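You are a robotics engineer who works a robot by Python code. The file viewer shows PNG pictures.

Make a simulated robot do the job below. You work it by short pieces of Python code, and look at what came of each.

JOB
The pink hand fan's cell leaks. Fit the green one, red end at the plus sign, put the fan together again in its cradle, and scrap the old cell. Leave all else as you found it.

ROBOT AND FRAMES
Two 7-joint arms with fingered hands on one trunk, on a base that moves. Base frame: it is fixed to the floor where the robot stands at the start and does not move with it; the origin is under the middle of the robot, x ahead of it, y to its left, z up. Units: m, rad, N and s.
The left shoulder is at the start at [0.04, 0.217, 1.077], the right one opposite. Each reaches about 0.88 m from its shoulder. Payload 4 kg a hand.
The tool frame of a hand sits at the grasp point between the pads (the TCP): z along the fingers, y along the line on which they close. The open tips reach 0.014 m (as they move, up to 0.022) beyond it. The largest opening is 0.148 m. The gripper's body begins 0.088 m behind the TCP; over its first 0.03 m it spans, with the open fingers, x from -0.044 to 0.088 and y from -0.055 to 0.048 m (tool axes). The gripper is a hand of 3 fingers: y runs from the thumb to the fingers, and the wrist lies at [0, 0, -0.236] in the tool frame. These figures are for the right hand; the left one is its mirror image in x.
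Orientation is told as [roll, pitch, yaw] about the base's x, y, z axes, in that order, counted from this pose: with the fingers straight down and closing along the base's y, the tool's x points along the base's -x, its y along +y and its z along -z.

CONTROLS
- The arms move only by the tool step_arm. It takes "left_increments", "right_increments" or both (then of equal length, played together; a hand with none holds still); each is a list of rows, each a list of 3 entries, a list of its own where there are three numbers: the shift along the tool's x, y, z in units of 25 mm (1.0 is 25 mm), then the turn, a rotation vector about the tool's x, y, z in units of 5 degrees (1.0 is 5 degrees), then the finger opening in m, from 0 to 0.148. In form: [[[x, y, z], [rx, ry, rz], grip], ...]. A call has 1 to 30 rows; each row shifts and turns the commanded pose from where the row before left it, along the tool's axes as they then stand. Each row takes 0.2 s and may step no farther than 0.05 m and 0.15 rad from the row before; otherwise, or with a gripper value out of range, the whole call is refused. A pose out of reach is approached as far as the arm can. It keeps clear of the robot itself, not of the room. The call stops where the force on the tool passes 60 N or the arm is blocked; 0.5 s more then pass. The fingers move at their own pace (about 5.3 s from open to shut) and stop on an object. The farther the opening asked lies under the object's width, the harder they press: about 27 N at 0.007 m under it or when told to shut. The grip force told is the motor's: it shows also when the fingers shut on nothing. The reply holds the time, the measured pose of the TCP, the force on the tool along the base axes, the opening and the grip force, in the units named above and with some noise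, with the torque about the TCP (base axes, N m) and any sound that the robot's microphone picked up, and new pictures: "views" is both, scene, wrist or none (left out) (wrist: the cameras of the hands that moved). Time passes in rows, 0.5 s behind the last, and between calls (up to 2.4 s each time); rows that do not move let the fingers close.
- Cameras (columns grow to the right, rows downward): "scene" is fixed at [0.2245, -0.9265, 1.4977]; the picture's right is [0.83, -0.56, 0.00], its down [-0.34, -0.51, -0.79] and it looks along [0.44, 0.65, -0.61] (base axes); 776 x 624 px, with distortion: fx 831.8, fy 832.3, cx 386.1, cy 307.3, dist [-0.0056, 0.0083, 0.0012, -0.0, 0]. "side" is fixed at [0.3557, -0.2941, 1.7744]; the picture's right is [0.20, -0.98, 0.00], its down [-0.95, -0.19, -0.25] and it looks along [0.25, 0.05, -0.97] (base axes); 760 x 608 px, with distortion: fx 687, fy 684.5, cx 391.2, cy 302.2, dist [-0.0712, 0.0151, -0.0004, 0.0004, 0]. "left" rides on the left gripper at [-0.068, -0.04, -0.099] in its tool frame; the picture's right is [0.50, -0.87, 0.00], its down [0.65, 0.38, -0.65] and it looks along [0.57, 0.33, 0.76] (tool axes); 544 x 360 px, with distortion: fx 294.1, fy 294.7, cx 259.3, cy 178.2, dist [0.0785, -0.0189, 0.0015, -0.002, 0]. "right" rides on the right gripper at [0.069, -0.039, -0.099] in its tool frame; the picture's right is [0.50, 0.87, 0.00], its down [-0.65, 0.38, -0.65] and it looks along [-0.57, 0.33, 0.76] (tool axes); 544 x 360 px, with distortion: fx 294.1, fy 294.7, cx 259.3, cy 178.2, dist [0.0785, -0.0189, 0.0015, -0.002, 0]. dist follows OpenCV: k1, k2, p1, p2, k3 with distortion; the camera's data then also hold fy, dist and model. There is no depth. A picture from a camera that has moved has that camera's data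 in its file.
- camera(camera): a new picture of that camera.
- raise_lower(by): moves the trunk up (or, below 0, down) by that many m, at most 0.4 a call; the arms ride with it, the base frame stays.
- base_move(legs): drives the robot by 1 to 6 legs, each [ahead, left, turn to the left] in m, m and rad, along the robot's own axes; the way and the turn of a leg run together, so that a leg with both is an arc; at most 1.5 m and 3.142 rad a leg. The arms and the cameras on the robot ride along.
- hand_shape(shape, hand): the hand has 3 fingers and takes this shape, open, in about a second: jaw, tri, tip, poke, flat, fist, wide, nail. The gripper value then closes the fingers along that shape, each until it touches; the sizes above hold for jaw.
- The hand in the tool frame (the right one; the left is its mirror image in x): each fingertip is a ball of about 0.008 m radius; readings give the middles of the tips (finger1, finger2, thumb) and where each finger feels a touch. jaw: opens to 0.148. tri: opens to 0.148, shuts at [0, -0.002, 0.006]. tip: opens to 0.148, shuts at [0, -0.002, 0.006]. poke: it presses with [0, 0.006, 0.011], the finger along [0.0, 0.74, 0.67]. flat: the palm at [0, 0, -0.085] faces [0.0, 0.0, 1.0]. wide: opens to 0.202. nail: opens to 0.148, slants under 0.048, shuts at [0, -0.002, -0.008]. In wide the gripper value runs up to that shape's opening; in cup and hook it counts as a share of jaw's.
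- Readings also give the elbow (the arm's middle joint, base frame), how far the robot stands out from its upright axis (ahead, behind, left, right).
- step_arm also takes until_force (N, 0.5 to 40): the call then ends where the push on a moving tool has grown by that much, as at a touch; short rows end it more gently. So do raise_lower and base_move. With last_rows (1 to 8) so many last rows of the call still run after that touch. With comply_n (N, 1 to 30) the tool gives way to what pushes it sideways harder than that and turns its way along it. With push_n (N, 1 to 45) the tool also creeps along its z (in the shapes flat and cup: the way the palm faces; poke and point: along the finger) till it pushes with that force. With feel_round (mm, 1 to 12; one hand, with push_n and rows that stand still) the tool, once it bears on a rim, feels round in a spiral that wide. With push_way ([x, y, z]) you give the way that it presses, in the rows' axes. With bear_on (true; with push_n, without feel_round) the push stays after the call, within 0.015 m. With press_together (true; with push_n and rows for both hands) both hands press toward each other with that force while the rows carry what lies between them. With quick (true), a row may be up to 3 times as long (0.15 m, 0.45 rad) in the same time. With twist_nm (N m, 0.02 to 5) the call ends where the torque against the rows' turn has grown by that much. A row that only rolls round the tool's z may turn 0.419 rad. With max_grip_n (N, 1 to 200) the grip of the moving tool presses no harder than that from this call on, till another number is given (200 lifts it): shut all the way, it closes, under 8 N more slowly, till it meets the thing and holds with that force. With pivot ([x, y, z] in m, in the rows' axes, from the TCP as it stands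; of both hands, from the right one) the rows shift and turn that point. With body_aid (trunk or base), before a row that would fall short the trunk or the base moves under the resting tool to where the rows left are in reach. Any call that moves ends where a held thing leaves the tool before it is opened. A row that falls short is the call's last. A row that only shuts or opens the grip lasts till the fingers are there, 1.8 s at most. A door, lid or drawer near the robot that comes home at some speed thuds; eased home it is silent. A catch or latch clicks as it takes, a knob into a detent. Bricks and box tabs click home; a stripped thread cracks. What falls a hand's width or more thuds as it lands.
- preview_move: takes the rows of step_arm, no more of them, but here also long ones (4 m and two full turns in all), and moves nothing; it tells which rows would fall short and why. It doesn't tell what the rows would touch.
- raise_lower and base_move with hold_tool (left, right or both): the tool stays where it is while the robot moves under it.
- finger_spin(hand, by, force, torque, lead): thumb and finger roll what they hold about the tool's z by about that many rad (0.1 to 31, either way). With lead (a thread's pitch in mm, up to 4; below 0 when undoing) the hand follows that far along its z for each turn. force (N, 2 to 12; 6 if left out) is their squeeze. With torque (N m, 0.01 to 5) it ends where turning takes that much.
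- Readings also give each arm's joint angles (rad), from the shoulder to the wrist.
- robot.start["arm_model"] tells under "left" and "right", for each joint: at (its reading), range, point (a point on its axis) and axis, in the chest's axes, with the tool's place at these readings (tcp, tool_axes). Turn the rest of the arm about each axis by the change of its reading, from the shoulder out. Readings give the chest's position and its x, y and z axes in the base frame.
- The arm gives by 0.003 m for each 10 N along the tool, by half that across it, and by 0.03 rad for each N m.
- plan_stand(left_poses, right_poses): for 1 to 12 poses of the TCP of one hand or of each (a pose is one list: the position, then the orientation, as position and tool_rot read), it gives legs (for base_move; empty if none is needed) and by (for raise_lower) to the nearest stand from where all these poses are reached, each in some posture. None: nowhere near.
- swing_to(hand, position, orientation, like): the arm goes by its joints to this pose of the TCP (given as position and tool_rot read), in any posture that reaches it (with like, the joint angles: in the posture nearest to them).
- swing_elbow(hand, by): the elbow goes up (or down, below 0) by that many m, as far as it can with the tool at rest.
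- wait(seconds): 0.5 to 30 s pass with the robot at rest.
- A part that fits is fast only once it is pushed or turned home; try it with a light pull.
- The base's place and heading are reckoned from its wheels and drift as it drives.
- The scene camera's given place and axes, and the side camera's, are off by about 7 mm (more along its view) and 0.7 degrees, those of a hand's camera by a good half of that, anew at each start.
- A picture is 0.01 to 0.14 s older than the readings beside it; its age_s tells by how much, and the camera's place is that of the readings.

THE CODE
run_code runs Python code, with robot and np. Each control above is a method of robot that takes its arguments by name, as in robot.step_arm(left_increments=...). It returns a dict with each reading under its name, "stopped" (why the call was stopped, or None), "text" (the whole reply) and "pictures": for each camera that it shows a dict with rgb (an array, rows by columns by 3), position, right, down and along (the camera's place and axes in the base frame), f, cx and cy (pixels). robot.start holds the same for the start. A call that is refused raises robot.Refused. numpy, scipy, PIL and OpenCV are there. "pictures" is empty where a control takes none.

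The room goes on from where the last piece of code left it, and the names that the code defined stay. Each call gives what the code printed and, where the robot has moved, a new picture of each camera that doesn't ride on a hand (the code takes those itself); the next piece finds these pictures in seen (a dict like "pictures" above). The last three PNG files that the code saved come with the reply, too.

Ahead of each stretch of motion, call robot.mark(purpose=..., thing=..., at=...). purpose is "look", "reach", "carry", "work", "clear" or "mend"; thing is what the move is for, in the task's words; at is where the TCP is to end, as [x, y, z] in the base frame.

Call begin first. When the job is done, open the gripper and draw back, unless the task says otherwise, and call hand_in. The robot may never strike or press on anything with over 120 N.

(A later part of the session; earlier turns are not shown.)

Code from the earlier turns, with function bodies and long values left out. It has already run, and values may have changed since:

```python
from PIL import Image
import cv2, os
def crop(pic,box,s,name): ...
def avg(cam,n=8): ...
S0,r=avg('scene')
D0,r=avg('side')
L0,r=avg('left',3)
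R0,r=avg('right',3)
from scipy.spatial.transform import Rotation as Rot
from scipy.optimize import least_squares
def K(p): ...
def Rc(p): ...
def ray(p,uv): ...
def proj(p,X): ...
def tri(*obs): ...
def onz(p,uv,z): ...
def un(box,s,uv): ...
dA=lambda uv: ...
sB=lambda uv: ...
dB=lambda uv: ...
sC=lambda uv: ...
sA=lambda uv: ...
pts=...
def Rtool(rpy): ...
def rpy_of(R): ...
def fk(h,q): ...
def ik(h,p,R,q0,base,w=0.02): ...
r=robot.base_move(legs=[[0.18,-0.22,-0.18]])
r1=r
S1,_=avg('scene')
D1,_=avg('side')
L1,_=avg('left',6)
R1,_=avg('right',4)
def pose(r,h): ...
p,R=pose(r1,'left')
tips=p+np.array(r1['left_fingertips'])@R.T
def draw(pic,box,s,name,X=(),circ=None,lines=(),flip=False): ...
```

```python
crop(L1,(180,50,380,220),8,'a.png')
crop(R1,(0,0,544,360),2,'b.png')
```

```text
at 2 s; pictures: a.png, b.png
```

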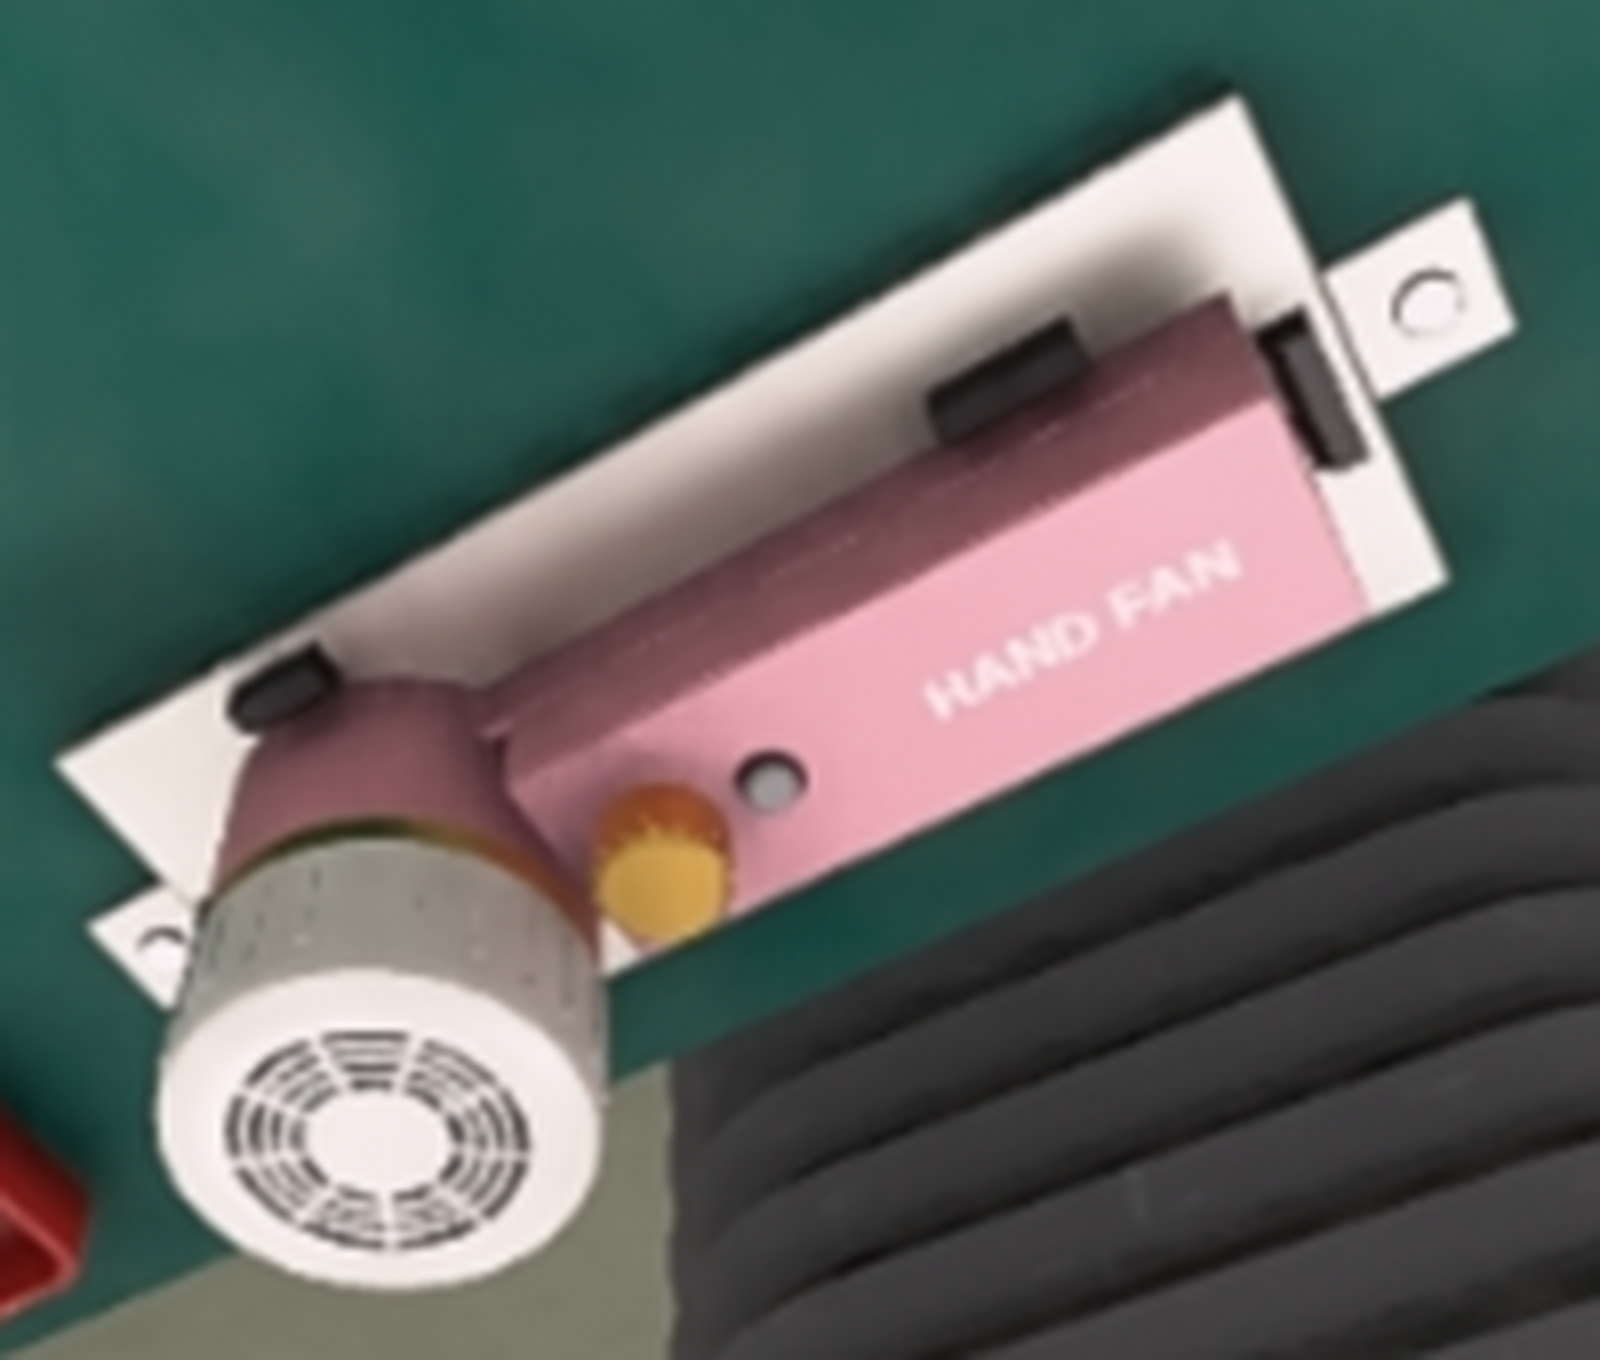

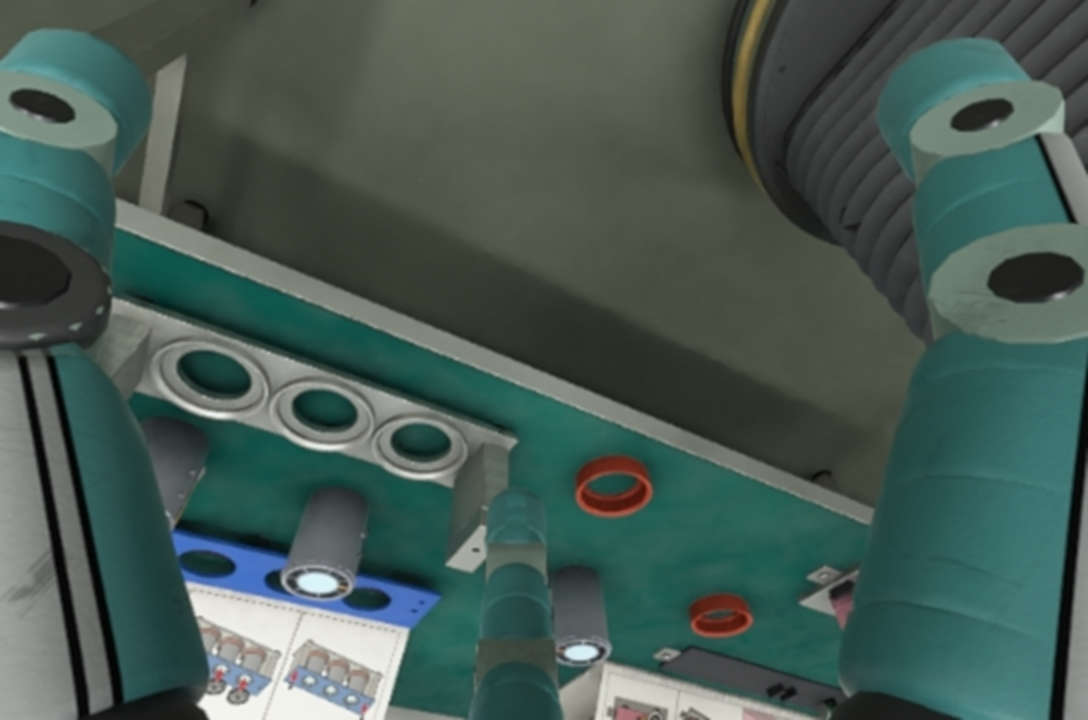

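```python
CAMT={'left':(np.array([-0.0685,-0.0393,-0.0988]),None),'right':(np.array([0.0685,-0.0393,-0.0988]),None)}
def orth(M):
    u,s,vt=np.linalg.svd(M);return u@vt
CAMT['left']=(CAMT['left'][0],orth(np.array([[0.4987,-0.8668,0],[0.6553,0.377,-0.6545],[0.5673,0.3264,0.7561]]).T))
CAMT['right']=(CAMT['right'][0],orth(np.array([[0.4987,0.8668,0],[-0.6553,0.377,-0.6545],[-0.5673,0.3264,0.7561]]).T))
def tool_from_cam(pic,h):
    R=Rc(pic)@CAMT[h][1].T; return np.array(pic['position'])-R@CAMT[h][0],R
def adj(pic,d):
    R=Rc(pic); R2=R@Rot.from_rotvec(d[3:]).as_matrix(); q=dict(pic)
    q['position']=np.array(pic['position'])+R@d[:3]; q['right'],q['down'],q['along']=R2.T; return q
# model: u across (away from robot), v along (toward head)
M0=dict(kx=0.561,ky=-0.284,yaw=-0.141,zp=0.795,zc=0.829,zk=0.845,zh=0.874,zb=0.833,vh=0.049,vb=-0.02,cw=0.02,cv0=-0.106,cv1=0.015,pw=0.045,pv0=-0.118,pv1=0.094,pu=0.0,zs=0.792,
        mx=0.77,my=-0.304,myaw=-0.141,ml=0.148,mw=0.03,zm=0.79,ms=0.16)
def model(m):
    c,s=np.cos(m['yaw']),np.sin(m['yaw'])
    F=lambda u,v,z:np.array([m['kx']+c*u-s*v,m['ky']+s*u+c*v,z])
    c2,s2=np.cos(m['myaw']),np.sin(m['myaw'])
    G=lambda u,v,z:np.array([m['mx']+c2*u-s2*v,m['my']+s2*u+c2*v,z])
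    d={'headtop':F(0,m['vh'],m['zh']),'knobtop':F(0,0,m['zk']),'button':F(0,m['vb'],m['zb']),
    'cov_end_near':F(-m['cw'],m['cv0'],m['zc']),'cov_end_far':F(m['cw'],m['cv0'],m['zc']),'cov_head_near':F(-m['cw'],m['cv1'],m['zc']),'cov_head_far':F(m['cw'],m['cv1'],m['zc']),
    'pl_end_near':F(m['pu']-m['pw'],m['pv0'],m['zp']),'pl_end_far':F(m['pu']+m['pw'],m['pv0'],m['zp']),'pl_head_near':F(m['pu']-m['pw'],m['pv1'],m['zp']),'pl_head_far':F(m['pu']+m['pw'],m['pv1'],m['zp']),
    'mat_screwL':G(0,m['ms'],m['zs']),'mat_screwR':G(0,-m['ms'],m['zs']),'mat_nearL':G(-m['mw'],m['ml'],m['zm']),'mat_nearR':G(-m['mw'],-m['ml'],m['zm']),'mat_farR':G(m['mw'],-m['ml'],m['zm']),'mat_farL':G(m['mw'],m['ml'],m['zm'])}
    return d,F,G
VIEWS={'S':('scene',S0),'D':('side',D0),'L1':('left',L1)}
OBS=[]
for k,(d,s) in pts.items():
    OBS+= [('D',k,d,0.4),('S',k,s,0.4)]
lA=lambda uv:un((180,50),8,uv); l3=lambda uv:un((0,0),3,uv)
dM=lambda uv:un((340,150),6,uv); sM=lambda uv:un((380,265),6,uv)
OBS+=[('D','pl_head_far',dA((268,143)),0.4),('D','mat_farL',dM((172,57)),0.5),('S','mat_farL',sM((299,117)),0.7)]
for k,uv in {'headtop':(376,1141),'knobtop':(662,889),'button':(771,788),'cov_end_near':(1368,613),'cov_end_far':(1273,398),'cov_head_far':(510,784),'pl_end_near':(1450,579),'pl_end_far':(1238,93),'pl_head_far':(53,763),'screw_end':(1429,306)}.items(): OBS.append(('L1',k,lA(uv),0.4))
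OBS.append(('L1','mat_farL',l3((33,104)),0.6))
p,R=tool_from_cam(L1,'left'); tips=p+np.array(r1['left_fingertips'])@R.T
FIX=[('S',tips[1],un((330,120),5,(145,653)),0.8),('S',tips[2],un((330,120),5,(741,913)),0.8),('D',tips[1],un((430,150),6,(148,675)),0.8),('D',tips[2],un((430,150),6,(868,565)),0.8),
('L1',tips[1],l3((771,776)),1.0),('L1',tips[0],l3((157,178)),2.0),('L1',tips[2],l3((1373,178)),2.0)]
FREE0={k:tri((D0,d),(S0,s))[0] for k,(d,s) in pts.items() if k in('screw_end','card_L','card_R','card_TR')}
def bundle(verbose=True):
    global M,CD,FREE,VC,F,G
    mk=list(M0);fk_=list(FREE0);cams=['scene','side','left','right'];hv=[v for v in VIEWS if VIEWS[v][0] in('left','right')]
    x0=np.r_[[M0[k] for k in mk],np.concatenate([FREE0[k] for k in fk_]),np.zeros(24+6*len(hv))]
    def unpack(x):
        m=dict(zip(mk,x));i=len(mk);fr={k:x[i+3*j:i+3*j+3] for j,k in enumerate(fk_)};i+=3*len(fk_)
        cd={c:x[i+6*j:i+6*j+6] for j,c in enumerate(cams)};i+=24
        vd={v:x[i+6*j:i+6*j+6] for j,v in enumerate(hv)}
        vc={v:adj(p,cd[c]+vd.get(v,0)) for v,(c,p) in VIEWS.items()}
        return m,fr,cd,vd,vc
    def res(x):
        m,fr,cd,vd,vc=unpack(x);d=model(m)[0];d.update(fr);o=[]
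        for v,k,uv,sg in OBS:o+=list((proj(vc[v],d[k])[0]-uv)/sg)
        for v,X,uv,sg in FIX:o+=list((proj(adj(VIEWS[v][1],cd[VIEWS[v][0]]),X)[0]-uv)/sg)
        for c in cams:o+=list(cd[c]/(np.array([.007,.007,.01,.01,.01,.01]) if c in('scene','side') else np.array([.003,.003,.003,.005,.005,.005])))
        for v in hv:o+=list(vd[v]/np.array([.0005]*3+[.0015]*3))
        o.append(m['pu']/0.001)
        return np.array(o)
    s=least_squares(res,x0,x_scale=0.001,loss='soft_l1',f_scale=2)
    M,FREE,CD,vd,VC=unpack(s.x);_,F,G=model(M)
    sd=np.sqrt(np.diag(np.linalg.pinv(s.jac.T@s.jac)))
    if verbose:
        print({k:(round(float(M[k]),4),round(float(sd[i])*1000,1)) for i,k in enumerate(mk)});print(CD);print(vd);print(FREE)
        for i,o in enumerate(OBS+FIX):
            e=s.fun[2*i:2*i+2]
            if np.linalg.norm(e)>1.8:print(o[0],o[1],e*o[3])
bundle()
```

```text
{'kx': (0.5632, 0.9), 'ky': (-0.2803, 1.1), 'yaw': (-0.1475, 3.5), 'zp': (0.788, 1.7), 'zc': (0.8221, 1.5), 'zk': (0.837, 1.5), 'zh': (0.8649, 1.4), 'zb': (0.8249, 1.5), 'vh': (0.0492, 0.6), 'vb': (-0.0194, 0.5), 'cw': (0.0194, 0.2), 'cv0': (-0.1065, 0.7), 'cv1': (0.0157, 0.5), 'pw': (0.0438, 0.3), 'pv0': (-0.1182, 0.7), 'pv1': (0.0932, 0.8), 'pu': (0.0001, 0.2), 'zs': (0.7862, 2.3), 'mx': (0.7695, 1.3), 'my': (-0.3015, 1.5), 'myaw': (-0.1465, 3.6), 'ml': (0.1474, 0.9), 'mw': (0.0289, 0.3), 'zm': (0.7845, 2.2), 'ms': (0.1597, 1.0)}
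{'scene': array([ 0.0003, -0.0043,  0.0217, -0.0065,  0.0029, -0.0112]), 'side': array([-0.0026, -0.0048,  0.0113, -0.0099, -0.0028,  0.0041]), 'left': array([ 0.0025,  0.002 , -0.0031, -0.0004, -0.0041, -0.0038]), 'right': array([-0., -0., -0., -0., -0., -0.])}
{'L1': array([-0.0001,  0.0001, -0.0002, -0.    , -0.0005, -0.0006])}
{'screw_end': array([ 0.5441, -0.4092,  0.7859]), 'card_L': array([ 0.8473, -0.1086,  0.7878]), 'card_R': array([ 0.7858, -0.518 ,  0.7858]), 'card_TR': array([ 0.9307, -0.5393,  1.0445])}
at 2 s; pictures: none, as the robot has not moved
```

```python
from scipy.spatial.transform import Slerp
def rows_from(p0,R0,poses,grips):
    rows=[];p,R=p0,R0
    for (p1,R1_),g in zip(poses,grips):
        rows.append([list(map(float,R.T@(p1-p)/0.025)),list(map(float,Rot.from_matrix(R.T@R1_).as_rotvec()/np.radians(5))),float(g)]);p,R=p1,R1_
    return rows
def curve(P,blend=0.04):
    P=[np.array(x,float) for x in P];out=[P[0]]
    for a,b,c in zip(P,P[1:],P[2:]):
        d1=min(blend,np.linalg.norm(b-a)*0.5);d2=min(blend,np.linalg.norm(c-b)*0.5)
        s=b+(a-b)/np.linalg.norm(a-b)*d1;e=b+(c-b)/np.linalg.norm(c-b)*d2
        out+=[(1-t)**2*s+2*t*(1-t)*b+t*t*e for t in np.linspace(0,1,15)]
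    out.append(P[-1]);return np.array(out)
def path(p0,R0,way,R1_,n,blend=0.04,rot=(0,1)):
    C=curve([p0]+list(way),blend);L=np.r_[0,np.cumsum(np.linalg.norm(np.diff(C,axis=0),axis=1))]
    k=min(3,max(1,n//3));v=np.minimum(1,np.minimum(np.arange(1,n+1),np.arange(n,0,-1))/(k+1));s=np.cumsum(v)/v.sum()
    rv=Rot.from_matrix(R1_@R0.T).as_rotvec()
    return [(np.array([np.interp(t*L[-1],L,C[:,i]) for i in range(3)]),Rot.from_rotvec(rv*np.clip((t-rot[0])/(rot[1]-rot[0]),0,1)).as_matrix()@R0) for t in s]
CMD={'left':tool_from_cam(L1,'left'),'right':tool_from_cam(R1,'right')}
LOG=[]
def show(r,h):
    print('\n'.join(l for l in r['text'].split('\n') if not l.startswith(('left' if h=='right' else 'right','stands','trunk','chest axes'))))
    print('stopped:',r['stopped'],'| cmd',CMD[h][0],rpy_of(CMD[h][1]))
def go(h,way,R1_,n,grip,blend=0.04,rot=(0,1),still=0,preview=False,quiet=False,**kw):
    p0,R0_=CMD[h]
    if R1_ is None:R1_=R0_
    ps=path(p0,R0_,way,R1_,n,blend,rot) if n else []
    ps+= [ps[-1] if ps else (p0,R0_)]*still
    g=[grip]*len(ps) if np.isscalar(grip) else grip
    rows=rows_from(p0,R0_,ps,g)
    if preview:
        o=robot.preview_move(**{h+'_increments':rows});print(o['text']);return o
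    r=robot.step_arm(**{h+'_increments':rows},**kw);LOG.append(r)
    CMD[h]=ps[-1] if not r['stopped'] and 'push_n' not in kw and 'comply_n' not in kw else pose(r,h)
    if not quiet:show(r,h)
    return r
def Rz(y): return Rtool([0,0,y])
def ring(c,rad,n=60): return np.array([c+rad*np.array([np.cos(t),np.sin(t),0]) for t in np.linspace(0,2*np.pi,n)])
YAW=M['yaw']
tgt=F(0,0,0.892)
go('left',[F(0,0,0.94),tgt],Rz(YAW),18,0.031,preview=True)
robot.mark(purpose="reach",thing="fan's knob",at=list(map(float,F(0,0,0.84))))
r2=go('left',[F(0,0,0.94),tgt],Rz(YAW),18,0.031,views='wrist')
print(tool_from_cam(r2['pictures']['left'],'left')[0])
```

```text
every row is in reach
left fingertips at the last pose, as now bent (base frame): [[0.637, -0.248, 0.887], [0.496, -0.228, 0.887], [0.548, -0.36, 0.887]]
time: 7.4
left_position: [0.5597, -0.2784, 0.8938]
left_tool_rot: [0.003, 0.001, -0.149]
left_contact_force: [-0.7, 0.0, -1.0]
left_moment: [0.01, 0.0, -0.01]
left_grip_width: 0.0319
left_grasp_force: 0.0
left_shape: jaw
left_fingertips: [[-0.0205, 0.0111, 0.0067], [0.0205, 0.0116, 0.0058], [0.0005, -0.024, 0.0058]]
left_joint angles: [1.834, 0.3, -1.707, 1.965, -1.885, 1.714, -0.438]
left_elbow: [0.5888, -0.0014, 1.1665]
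left joints allow a turn about the tool's z of: [2.618, -4.014]
robot x, y, heading: [0.1585, -0.226, -0.175]
chest position: [0.1638, -0.2295, 1.0763]
stopped: None | cmd [ 0.5632 -0.2803  0.892 ] [ 0.      0.     -0.1475]
[ 0.5599 -0.2791  0.894 ]
at 7 s; pictures: scene, side
```

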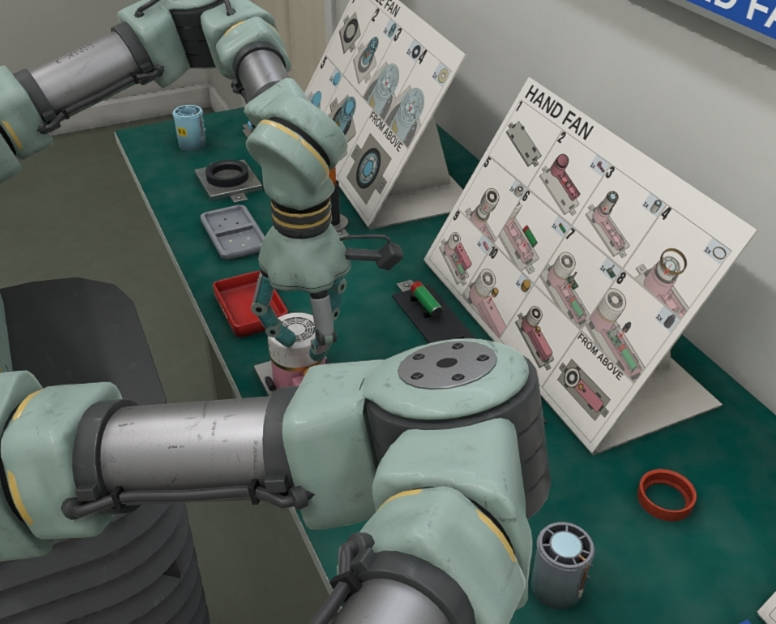

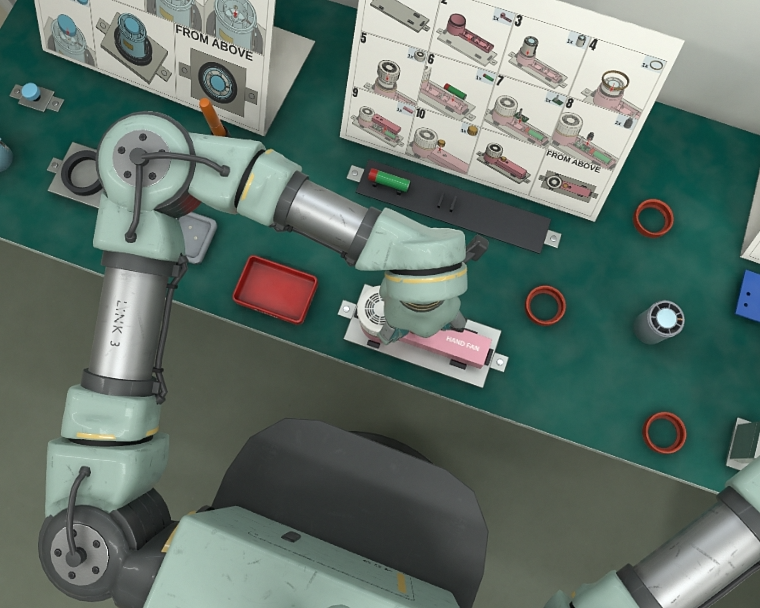

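```python
L2,_=avg('left',6)
print(tool_from_cam(L2,'left')[0],rpy_of(tool_from_cam(L2,'left')[1]))
o=robot.preview_move(left_increments=[[[0,0,0],[0,0,0],0.031]]);print(o)
p,R=tool_from_cam(L2,'left'); tips=p+np.array(r2['left_fingertips'])@R.T
d=model(M)[0]
def fanlines():
    d=model(M)[0]
    return [ring(d['headtop'],0.032),ring(d['knobtop'],0.0105),ring(d['button'],0.004),[d[k] for k in('cov_end_near','cov_end_far','cov_head_far','cov_head_near','cov_end_near')]]
draw(adj(L2,CD['left']),(0,0,544,360),3,'a.png',tips,0.008,fanlines())
crop(L2,(150,40,370,220),7,'b.png')
```

```text
[ 0.5599 -0.2791  0.894 ] [ 0.0026 -0.0024 -0.1508]
{'stopped': None, 'text': 'every row is in reach\nleft fingertips at the last pose, as now bent (base frame): [[0.582, -0.271, 0.887], [0.542, -0.265, 0.887], [0.557, -0.302, 0.887]]', 'every row is in reach': '', 'left fingertips at the last pose, as now bent (base frame)': [[0.582, -0.271, 0.887], [0.542, -0.265, 0.887], [0.557, -0.302, 0.887]], 'pictures': {}}
at 7 s; pictures: scene, side, a.png, b.png
```

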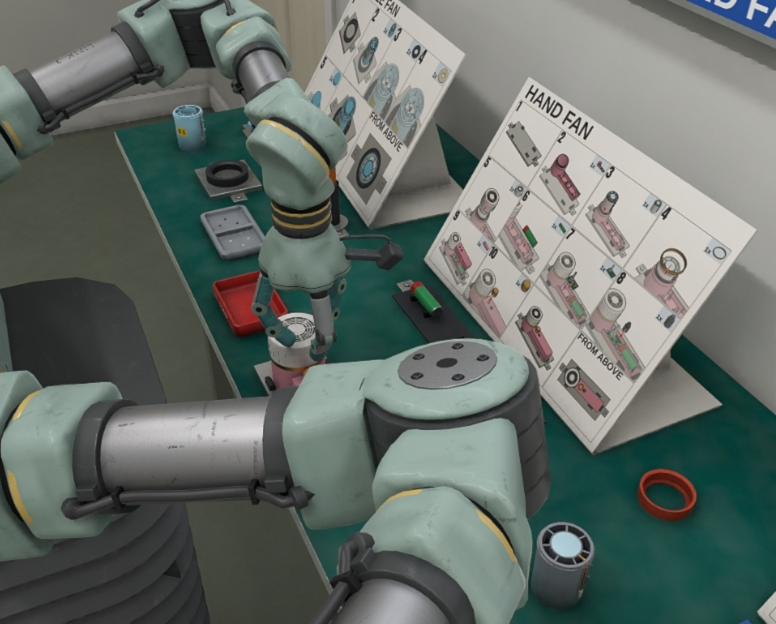

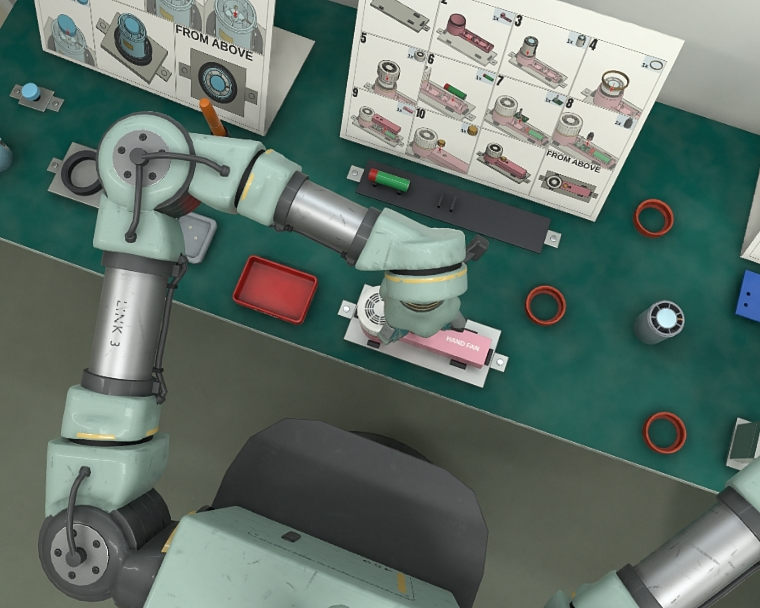

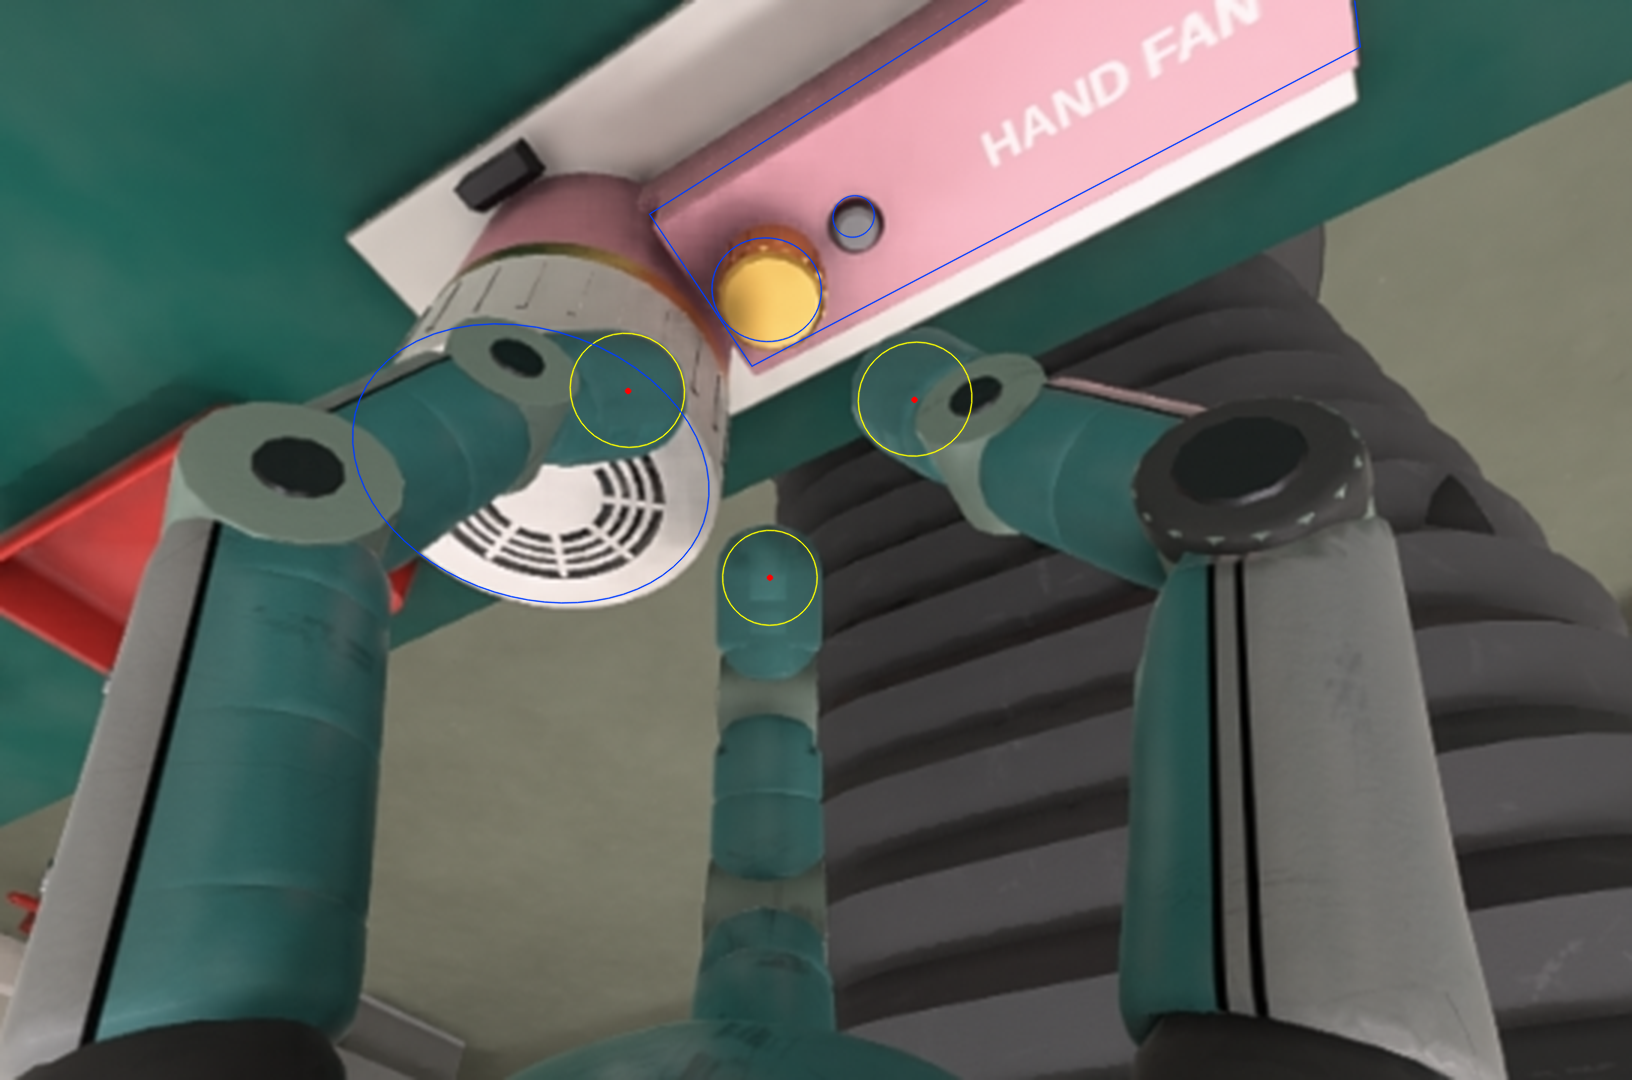

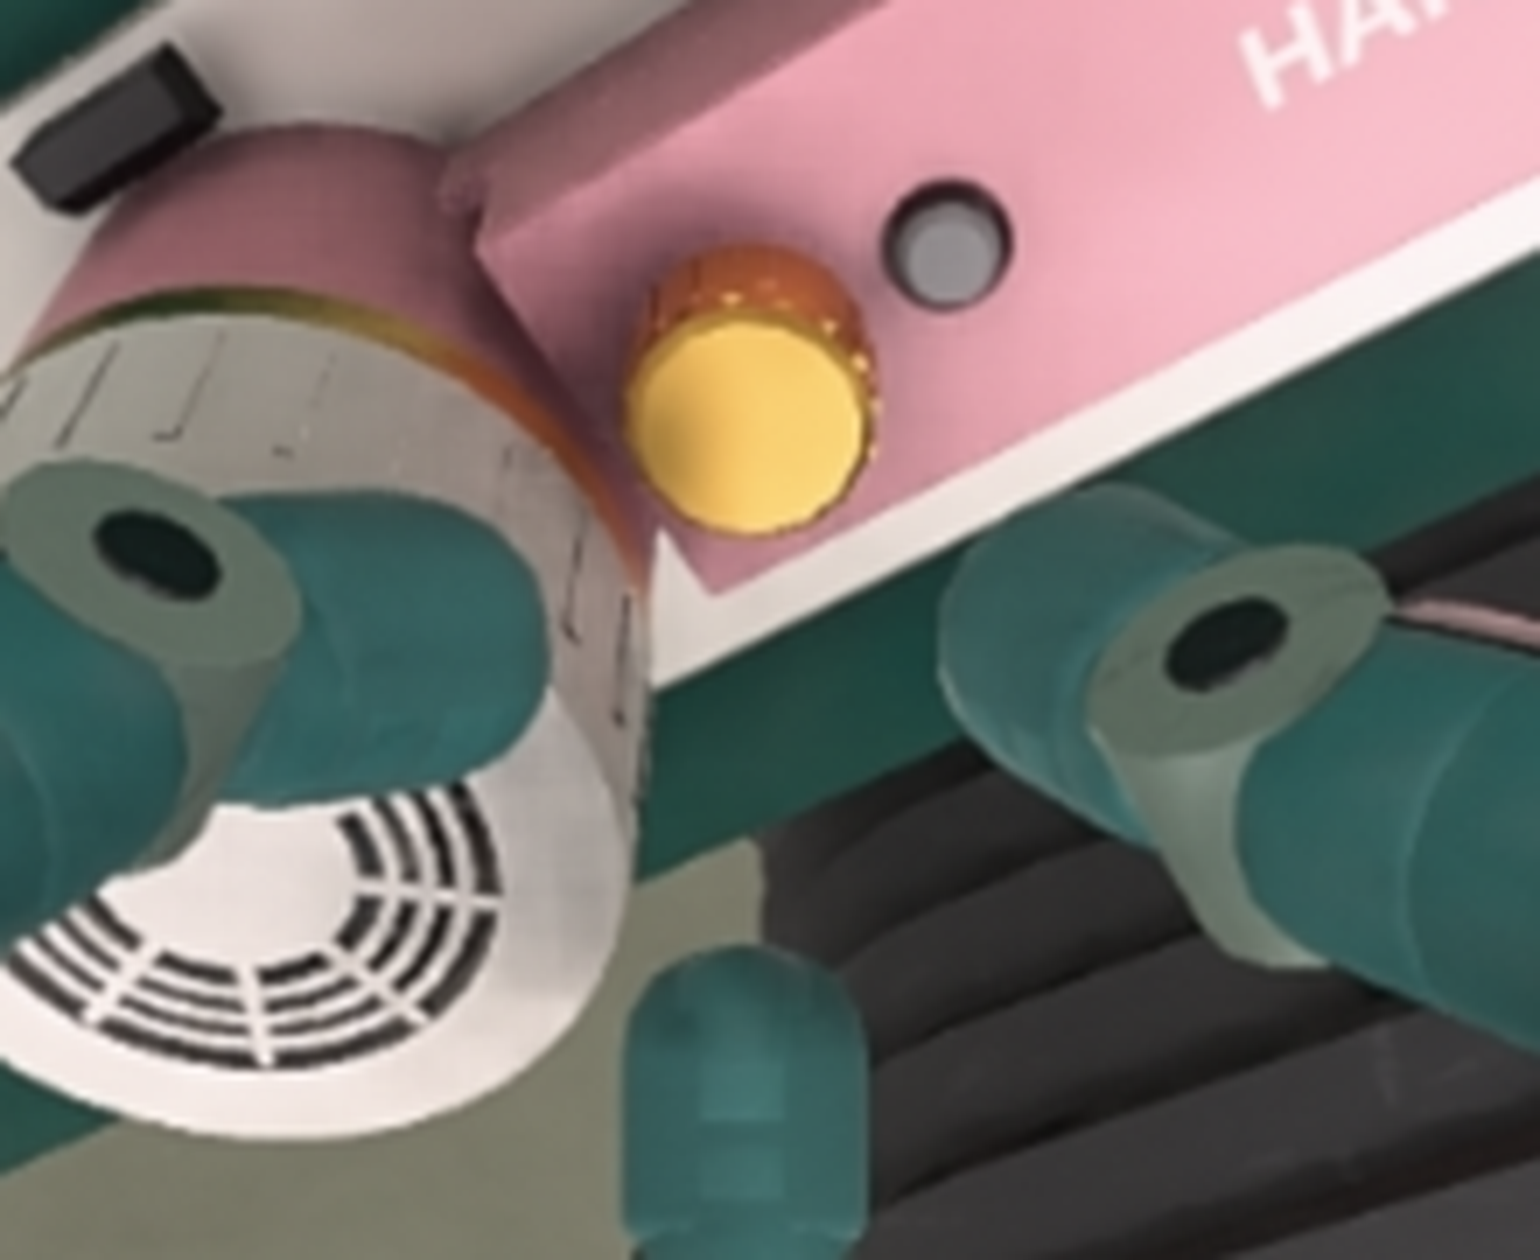

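```python
l2=lambda uv:un((150,40),7,uv)
VIEWS['L2']=('left',L2)
OBS+=[('L2','knobtop',l2((748,425)),0.3),('L2','button',l2((944,264)),0.3),('L2','cov_head_near',l2((714,598)),0.3),('L2','cov_head_far',l2((475,248)),0.4),('L2','headtop',l2((222,872)),0.7),
('L2','cov_end_near',l3((1360,64)),0.4),('L2','pl_end_near',l3((1358,99)),0.4),('L2','pl_head_far',l3((346,238)),0.4)]
FIX=[(v,X,uv,sg*(3 if v in 'SD' else 1)) for v,X,uv,sg in FIX]
FIX+=[('L2',tips[1],l3((769,577)),0.6),('L2',tips[0],l3((623,394)),1.0),('L2',tips[2],l3((915,396)),1.0)]
VS={'L1':0.003}
import inspect
def bundle(verbose=True):
    global M,CD,FREE,VC,F,G
    mk=list(M0);fk_=list(FREE0);cams=['scene','side','left','right'];hv=[v for v in VIEWS if VIEWS[v][0] in('left','right')]
    x0=np.r_[[M0[k] for k in mk],np.concatenate([FREE0[k] for k in fk_]),np.zeros(24+6*len(hv))]
    def unpack(x):
        m=dict(zip(mk,x));i=len(mk);fr={k:x[i+3*j:i+3*j+3] for j,k in enumerate(fk_)};i+=3*len(fk_)
        cd={c:x[i+6*j:i+6*j+6] for j,c in enumerate(cams)};i+=24
        vd={v:x[i+6*j:i+6*j+6] for j,v in enumerate(hv)}
        vc={v:adj(p,cd[c]+vd.get(v,0)) for v,(c,p) in VIEWS.items()}
        return m,fr,cd,vd,vc
    def res(x):
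        m,fr,cd,vd,vc=unpack(x);d=model(m)[0];d.update(fr);o=[]
        for v,k,uv,sg in OBS:o+=list((proj(vc[v],d[k])[0]-uv)/sg)
        for v,X,uv,sg in FIX:o+=list((proj(adj(VIEWS[v][1],cd[VIEWS[v][0]]),X)[0]-uv)/sg)
        for c in cams:o+=list(cd[c]/(np.array([.007,.007,.012,.01,.01,.01]) if c in('scene','side') else np.array([.003,.003,.003,.005,.005,.005])))
        for v in hv:o+=list(vd[v]/np.array([VS.get(v,.0005)]*3+[.003]*3))
        o.append(m['pu']/0.001)
        return np.array(o)
    s=least_squares(res,x0,x_scale=0.001,loss='soft_l1',f_scale=2)
    M,FREE,CD,vd,VC=unpack(s.x);_,F,G=model(M)
    sd=np.sqrt(np.diag(np.linalg.pinv(s.jac.T@s.jac)))
    if verbose:
        print({k:(round(float(M[k]),4),round(float(sd[i])*1000,1)) for i,k in enumerate(mk)});print(CD);print(vd);print(FREE)
        for i,o in enumerate(OBS+FIX):
            e=s.fun[2*i:2*i+2]
            if np.linalg.norm(e)>1.8:print(o[0],o[1],e*o[3])
bundle()
draw(VC['L2'],(100,0,470,220),4.5,'a.png',tips,0.008,fanlines()+[ring(F(0,M['vb'],M['zc']),0.0055),ring(F(0,0,M['zc']+0.001),0.0105)])
S2,_=avg('scene',6)
draw(adj(S2,CD['scene']),(240,240,370,390),8,'b.png',tips,0.008,fanlines())
```

```text
{'kx': (0.5601, 0.9), 'ky': (-0.2782, 0.9), 'yaw': (-0.1479, 3.6), 'zp': (0.7844, 2.0), 'zc': (0.8192, 1.7), 'zk': (0.8337, 1.6), 'zh': (0.863, 1.5), 'zb': (0.8224, 1.7), 'vh': (0.0497, 0.6), 'vb': (-0.0193, 0.3), 'cw': (0.0198, 0.2), 'cv0': (-0.1082, 0.9), 'cv1': (0.016, 0.3), 'pw': (0.0444, 0.4), 'pv0': (-0.1199, 1.0), 'pv1': (0.0946, 0.9), 'pu': (0.0, 0.2), 'zs': (0.782, 2.3), 'mx': (0.7696, 1.5), 'my': (-0.2996, 1.4), 'myaw': (-0.1473, 3.8), 'ml': (0.1498, 1.2), 'mw': (0.0293, 0.3), 'zm': (0.7804, 2.3), 'ms': (0.1622, 1.4)}
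{'scene': array([-0.0006, -0.0035,  0.009 , -0.0068,  0.0014, -0.009 ]), 'side': array([-0.0038, -0.0028, -0.001 , -0.0106, -0.0048,  0.0045]), 'left': array([ 0.0028,  0.0018, -0.0029, -0.0017, -0.0058, -0.0032]), 'right': array([-0.,  0., -0.,  0.,  0., -0.])}
{'L1': array([ 0.0003,  0.0011, -0.0014, -0.0001,  0.    , -0.0013]), 'L2': array([-0.0001, -0.0001, -0.0002,  0.0003, -0.0022, -0.0015])}
{'screw_end': array([ 0.5406, -0.409 ,  0.7823]), 'card_L': array([ 0.8487, -0.1037,  0.7837]), 'card_R': array([ 0.7861, -0.5194,  0.7814]), 'card_TR': array([ 0.9335, -0.5415,  1.0439])}
at 7 s; pictures: a.png, b.png
```

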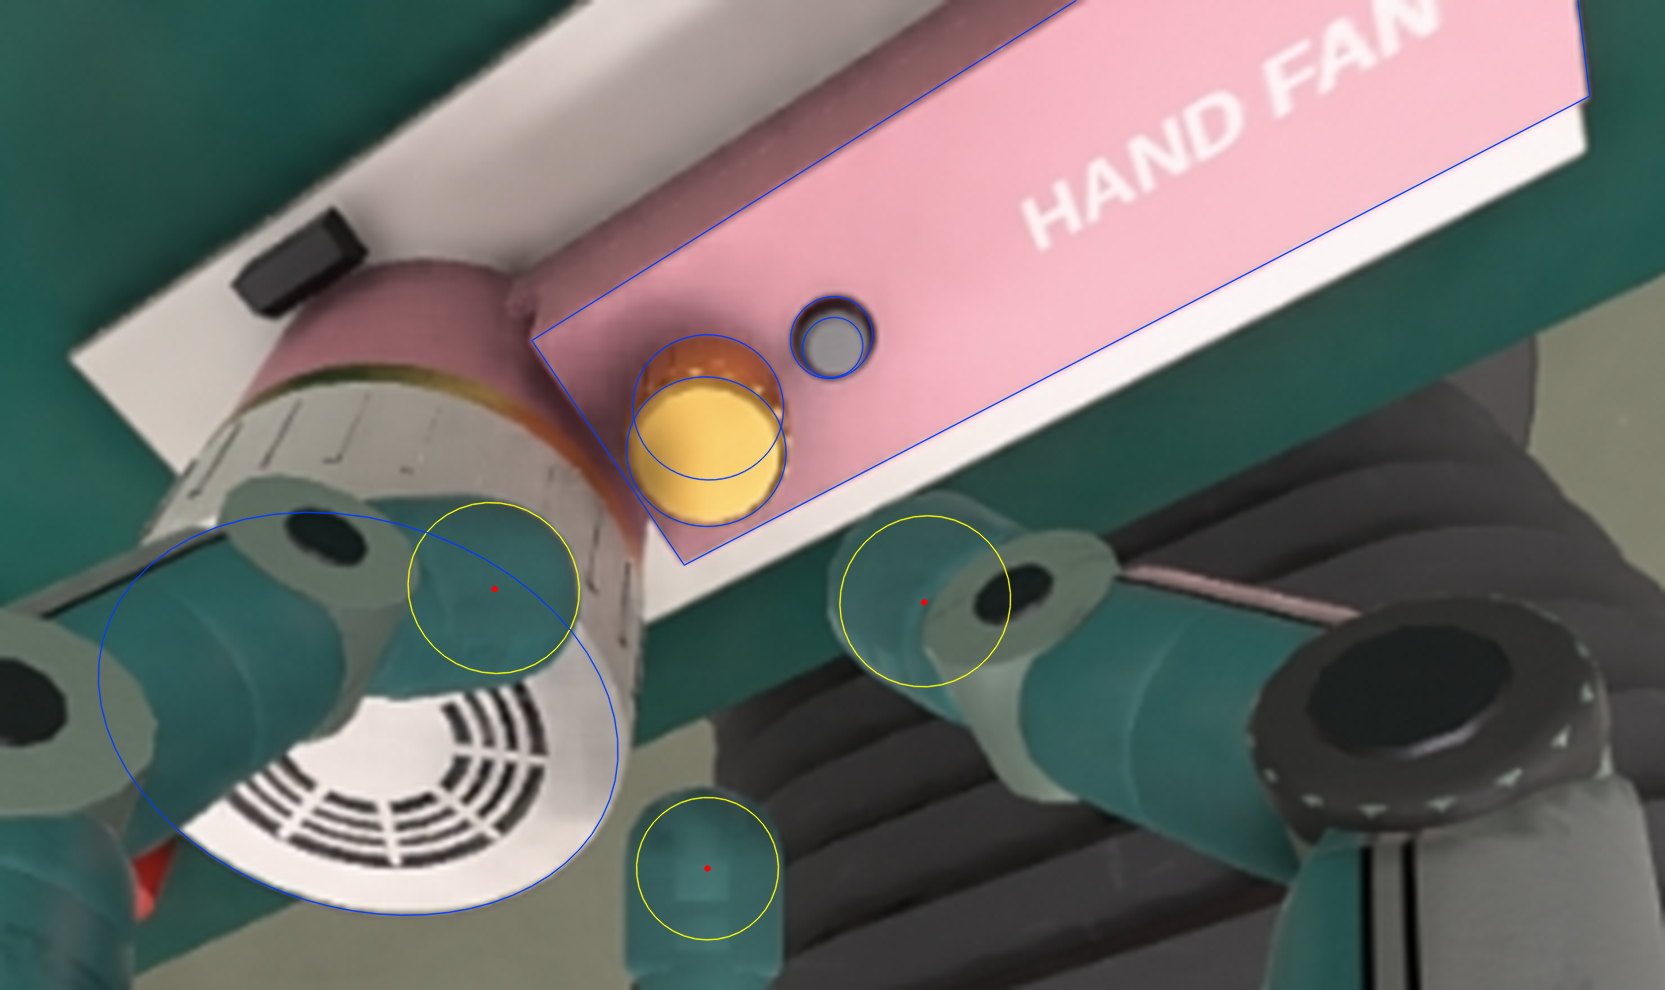

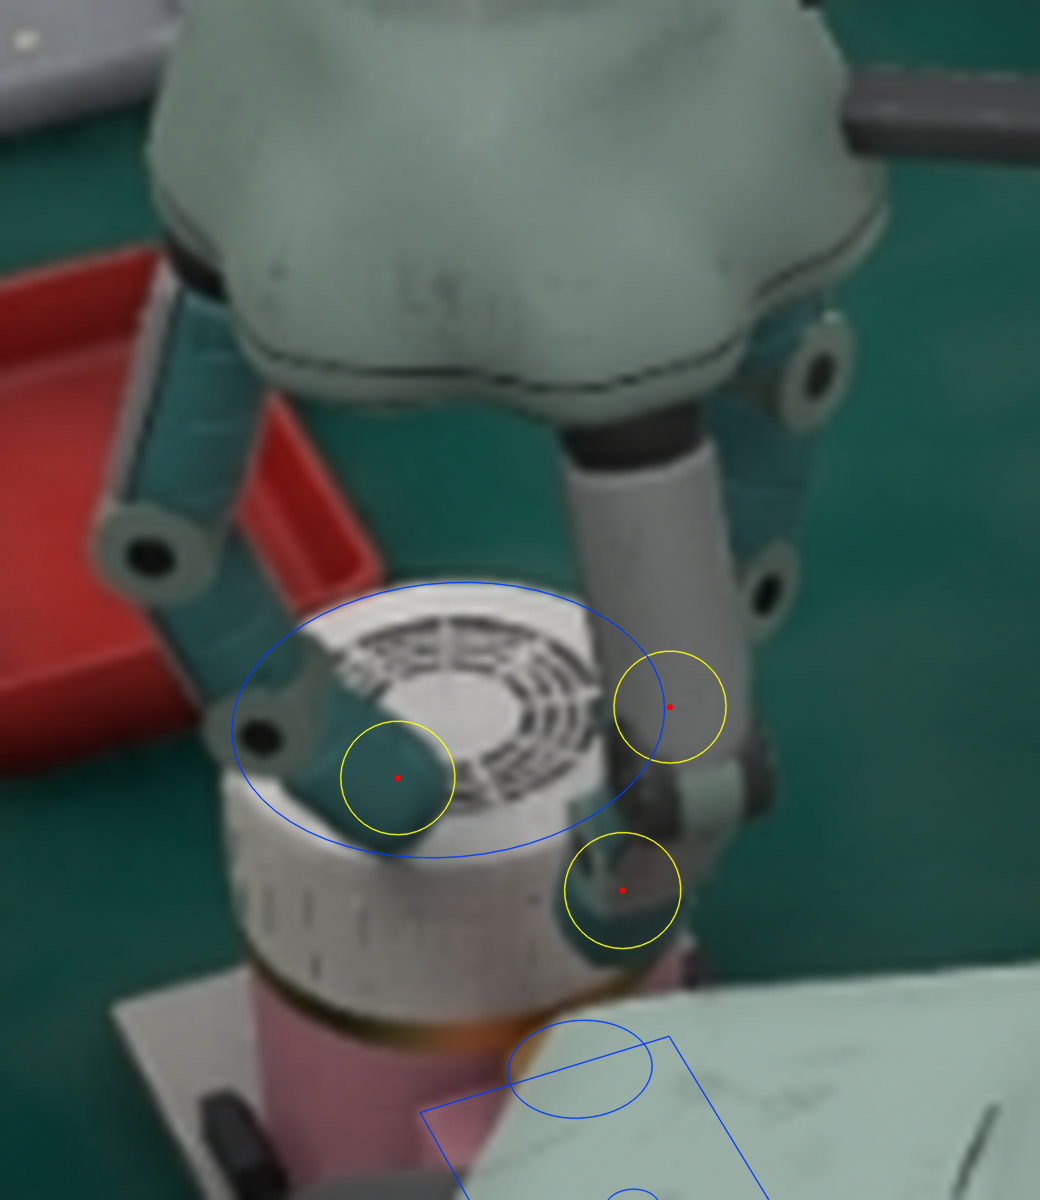

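```python
CMD['left']=(np.array([0.5601,-0.2790,0.8935]),Rtool([0.002,-0.001,-0.149]))
r3=go('left',[F(0,-0.001,0.843)],Rz(M['yaw']),7,0.031,until_force=4)
L3,_=avg('left',6)
p,R=tool_from_cam(L3,'left'); print(p,rpy_of(R)); tips3=p+np.array(r3['left_fingertips'])@R.T
draw(adj(L3,CD['left']),(0,0,544,360),3,'a.png',tips3,0.008,fanlines())
crop(L3,(170,50,370,220),8,'b.png')
```

```text
time: 9.9
left_position: [0.5614, -0.2791, 0.8429]
left_tool_rot: [-0.003, -0.002, -0.149]
left_contact_force: [1.4, -0.9, -0.7]
left_moment: [-0.03, -0.02, 0.02]
left_grip_width: 0.0319
left_grasp_force: 0.0
left_shape: jaw
left_fingertips: [[-0.0205, 0.0111, 0.0067], [0.0205, 0.0116, 0.0058], [0.0005, -0.024, 0.0058]]
left_joint angles: [1.742, 0.297, -1.761, 1.981, -1.974, 1.642, -0.379]
left_elbow: [0.5987, -0.002, 1.133]
left joints allow a turn about the tool's z of: [2.618, -4.014]
robot x, y, heading: [0.1585, -0.226, -0.175]
chest position: [0.1639, -0.2296, 1.0763]
stopped: None | cmd [ 0.5599 -0.2792  0.843 ] [ 0.      0.     -0.1479]
[ 0.561  -0.2791  0.8434] [-0.004  -0.0032 -0.1502]
at 10 s; pictures: scene, side, a.png, b.png
```

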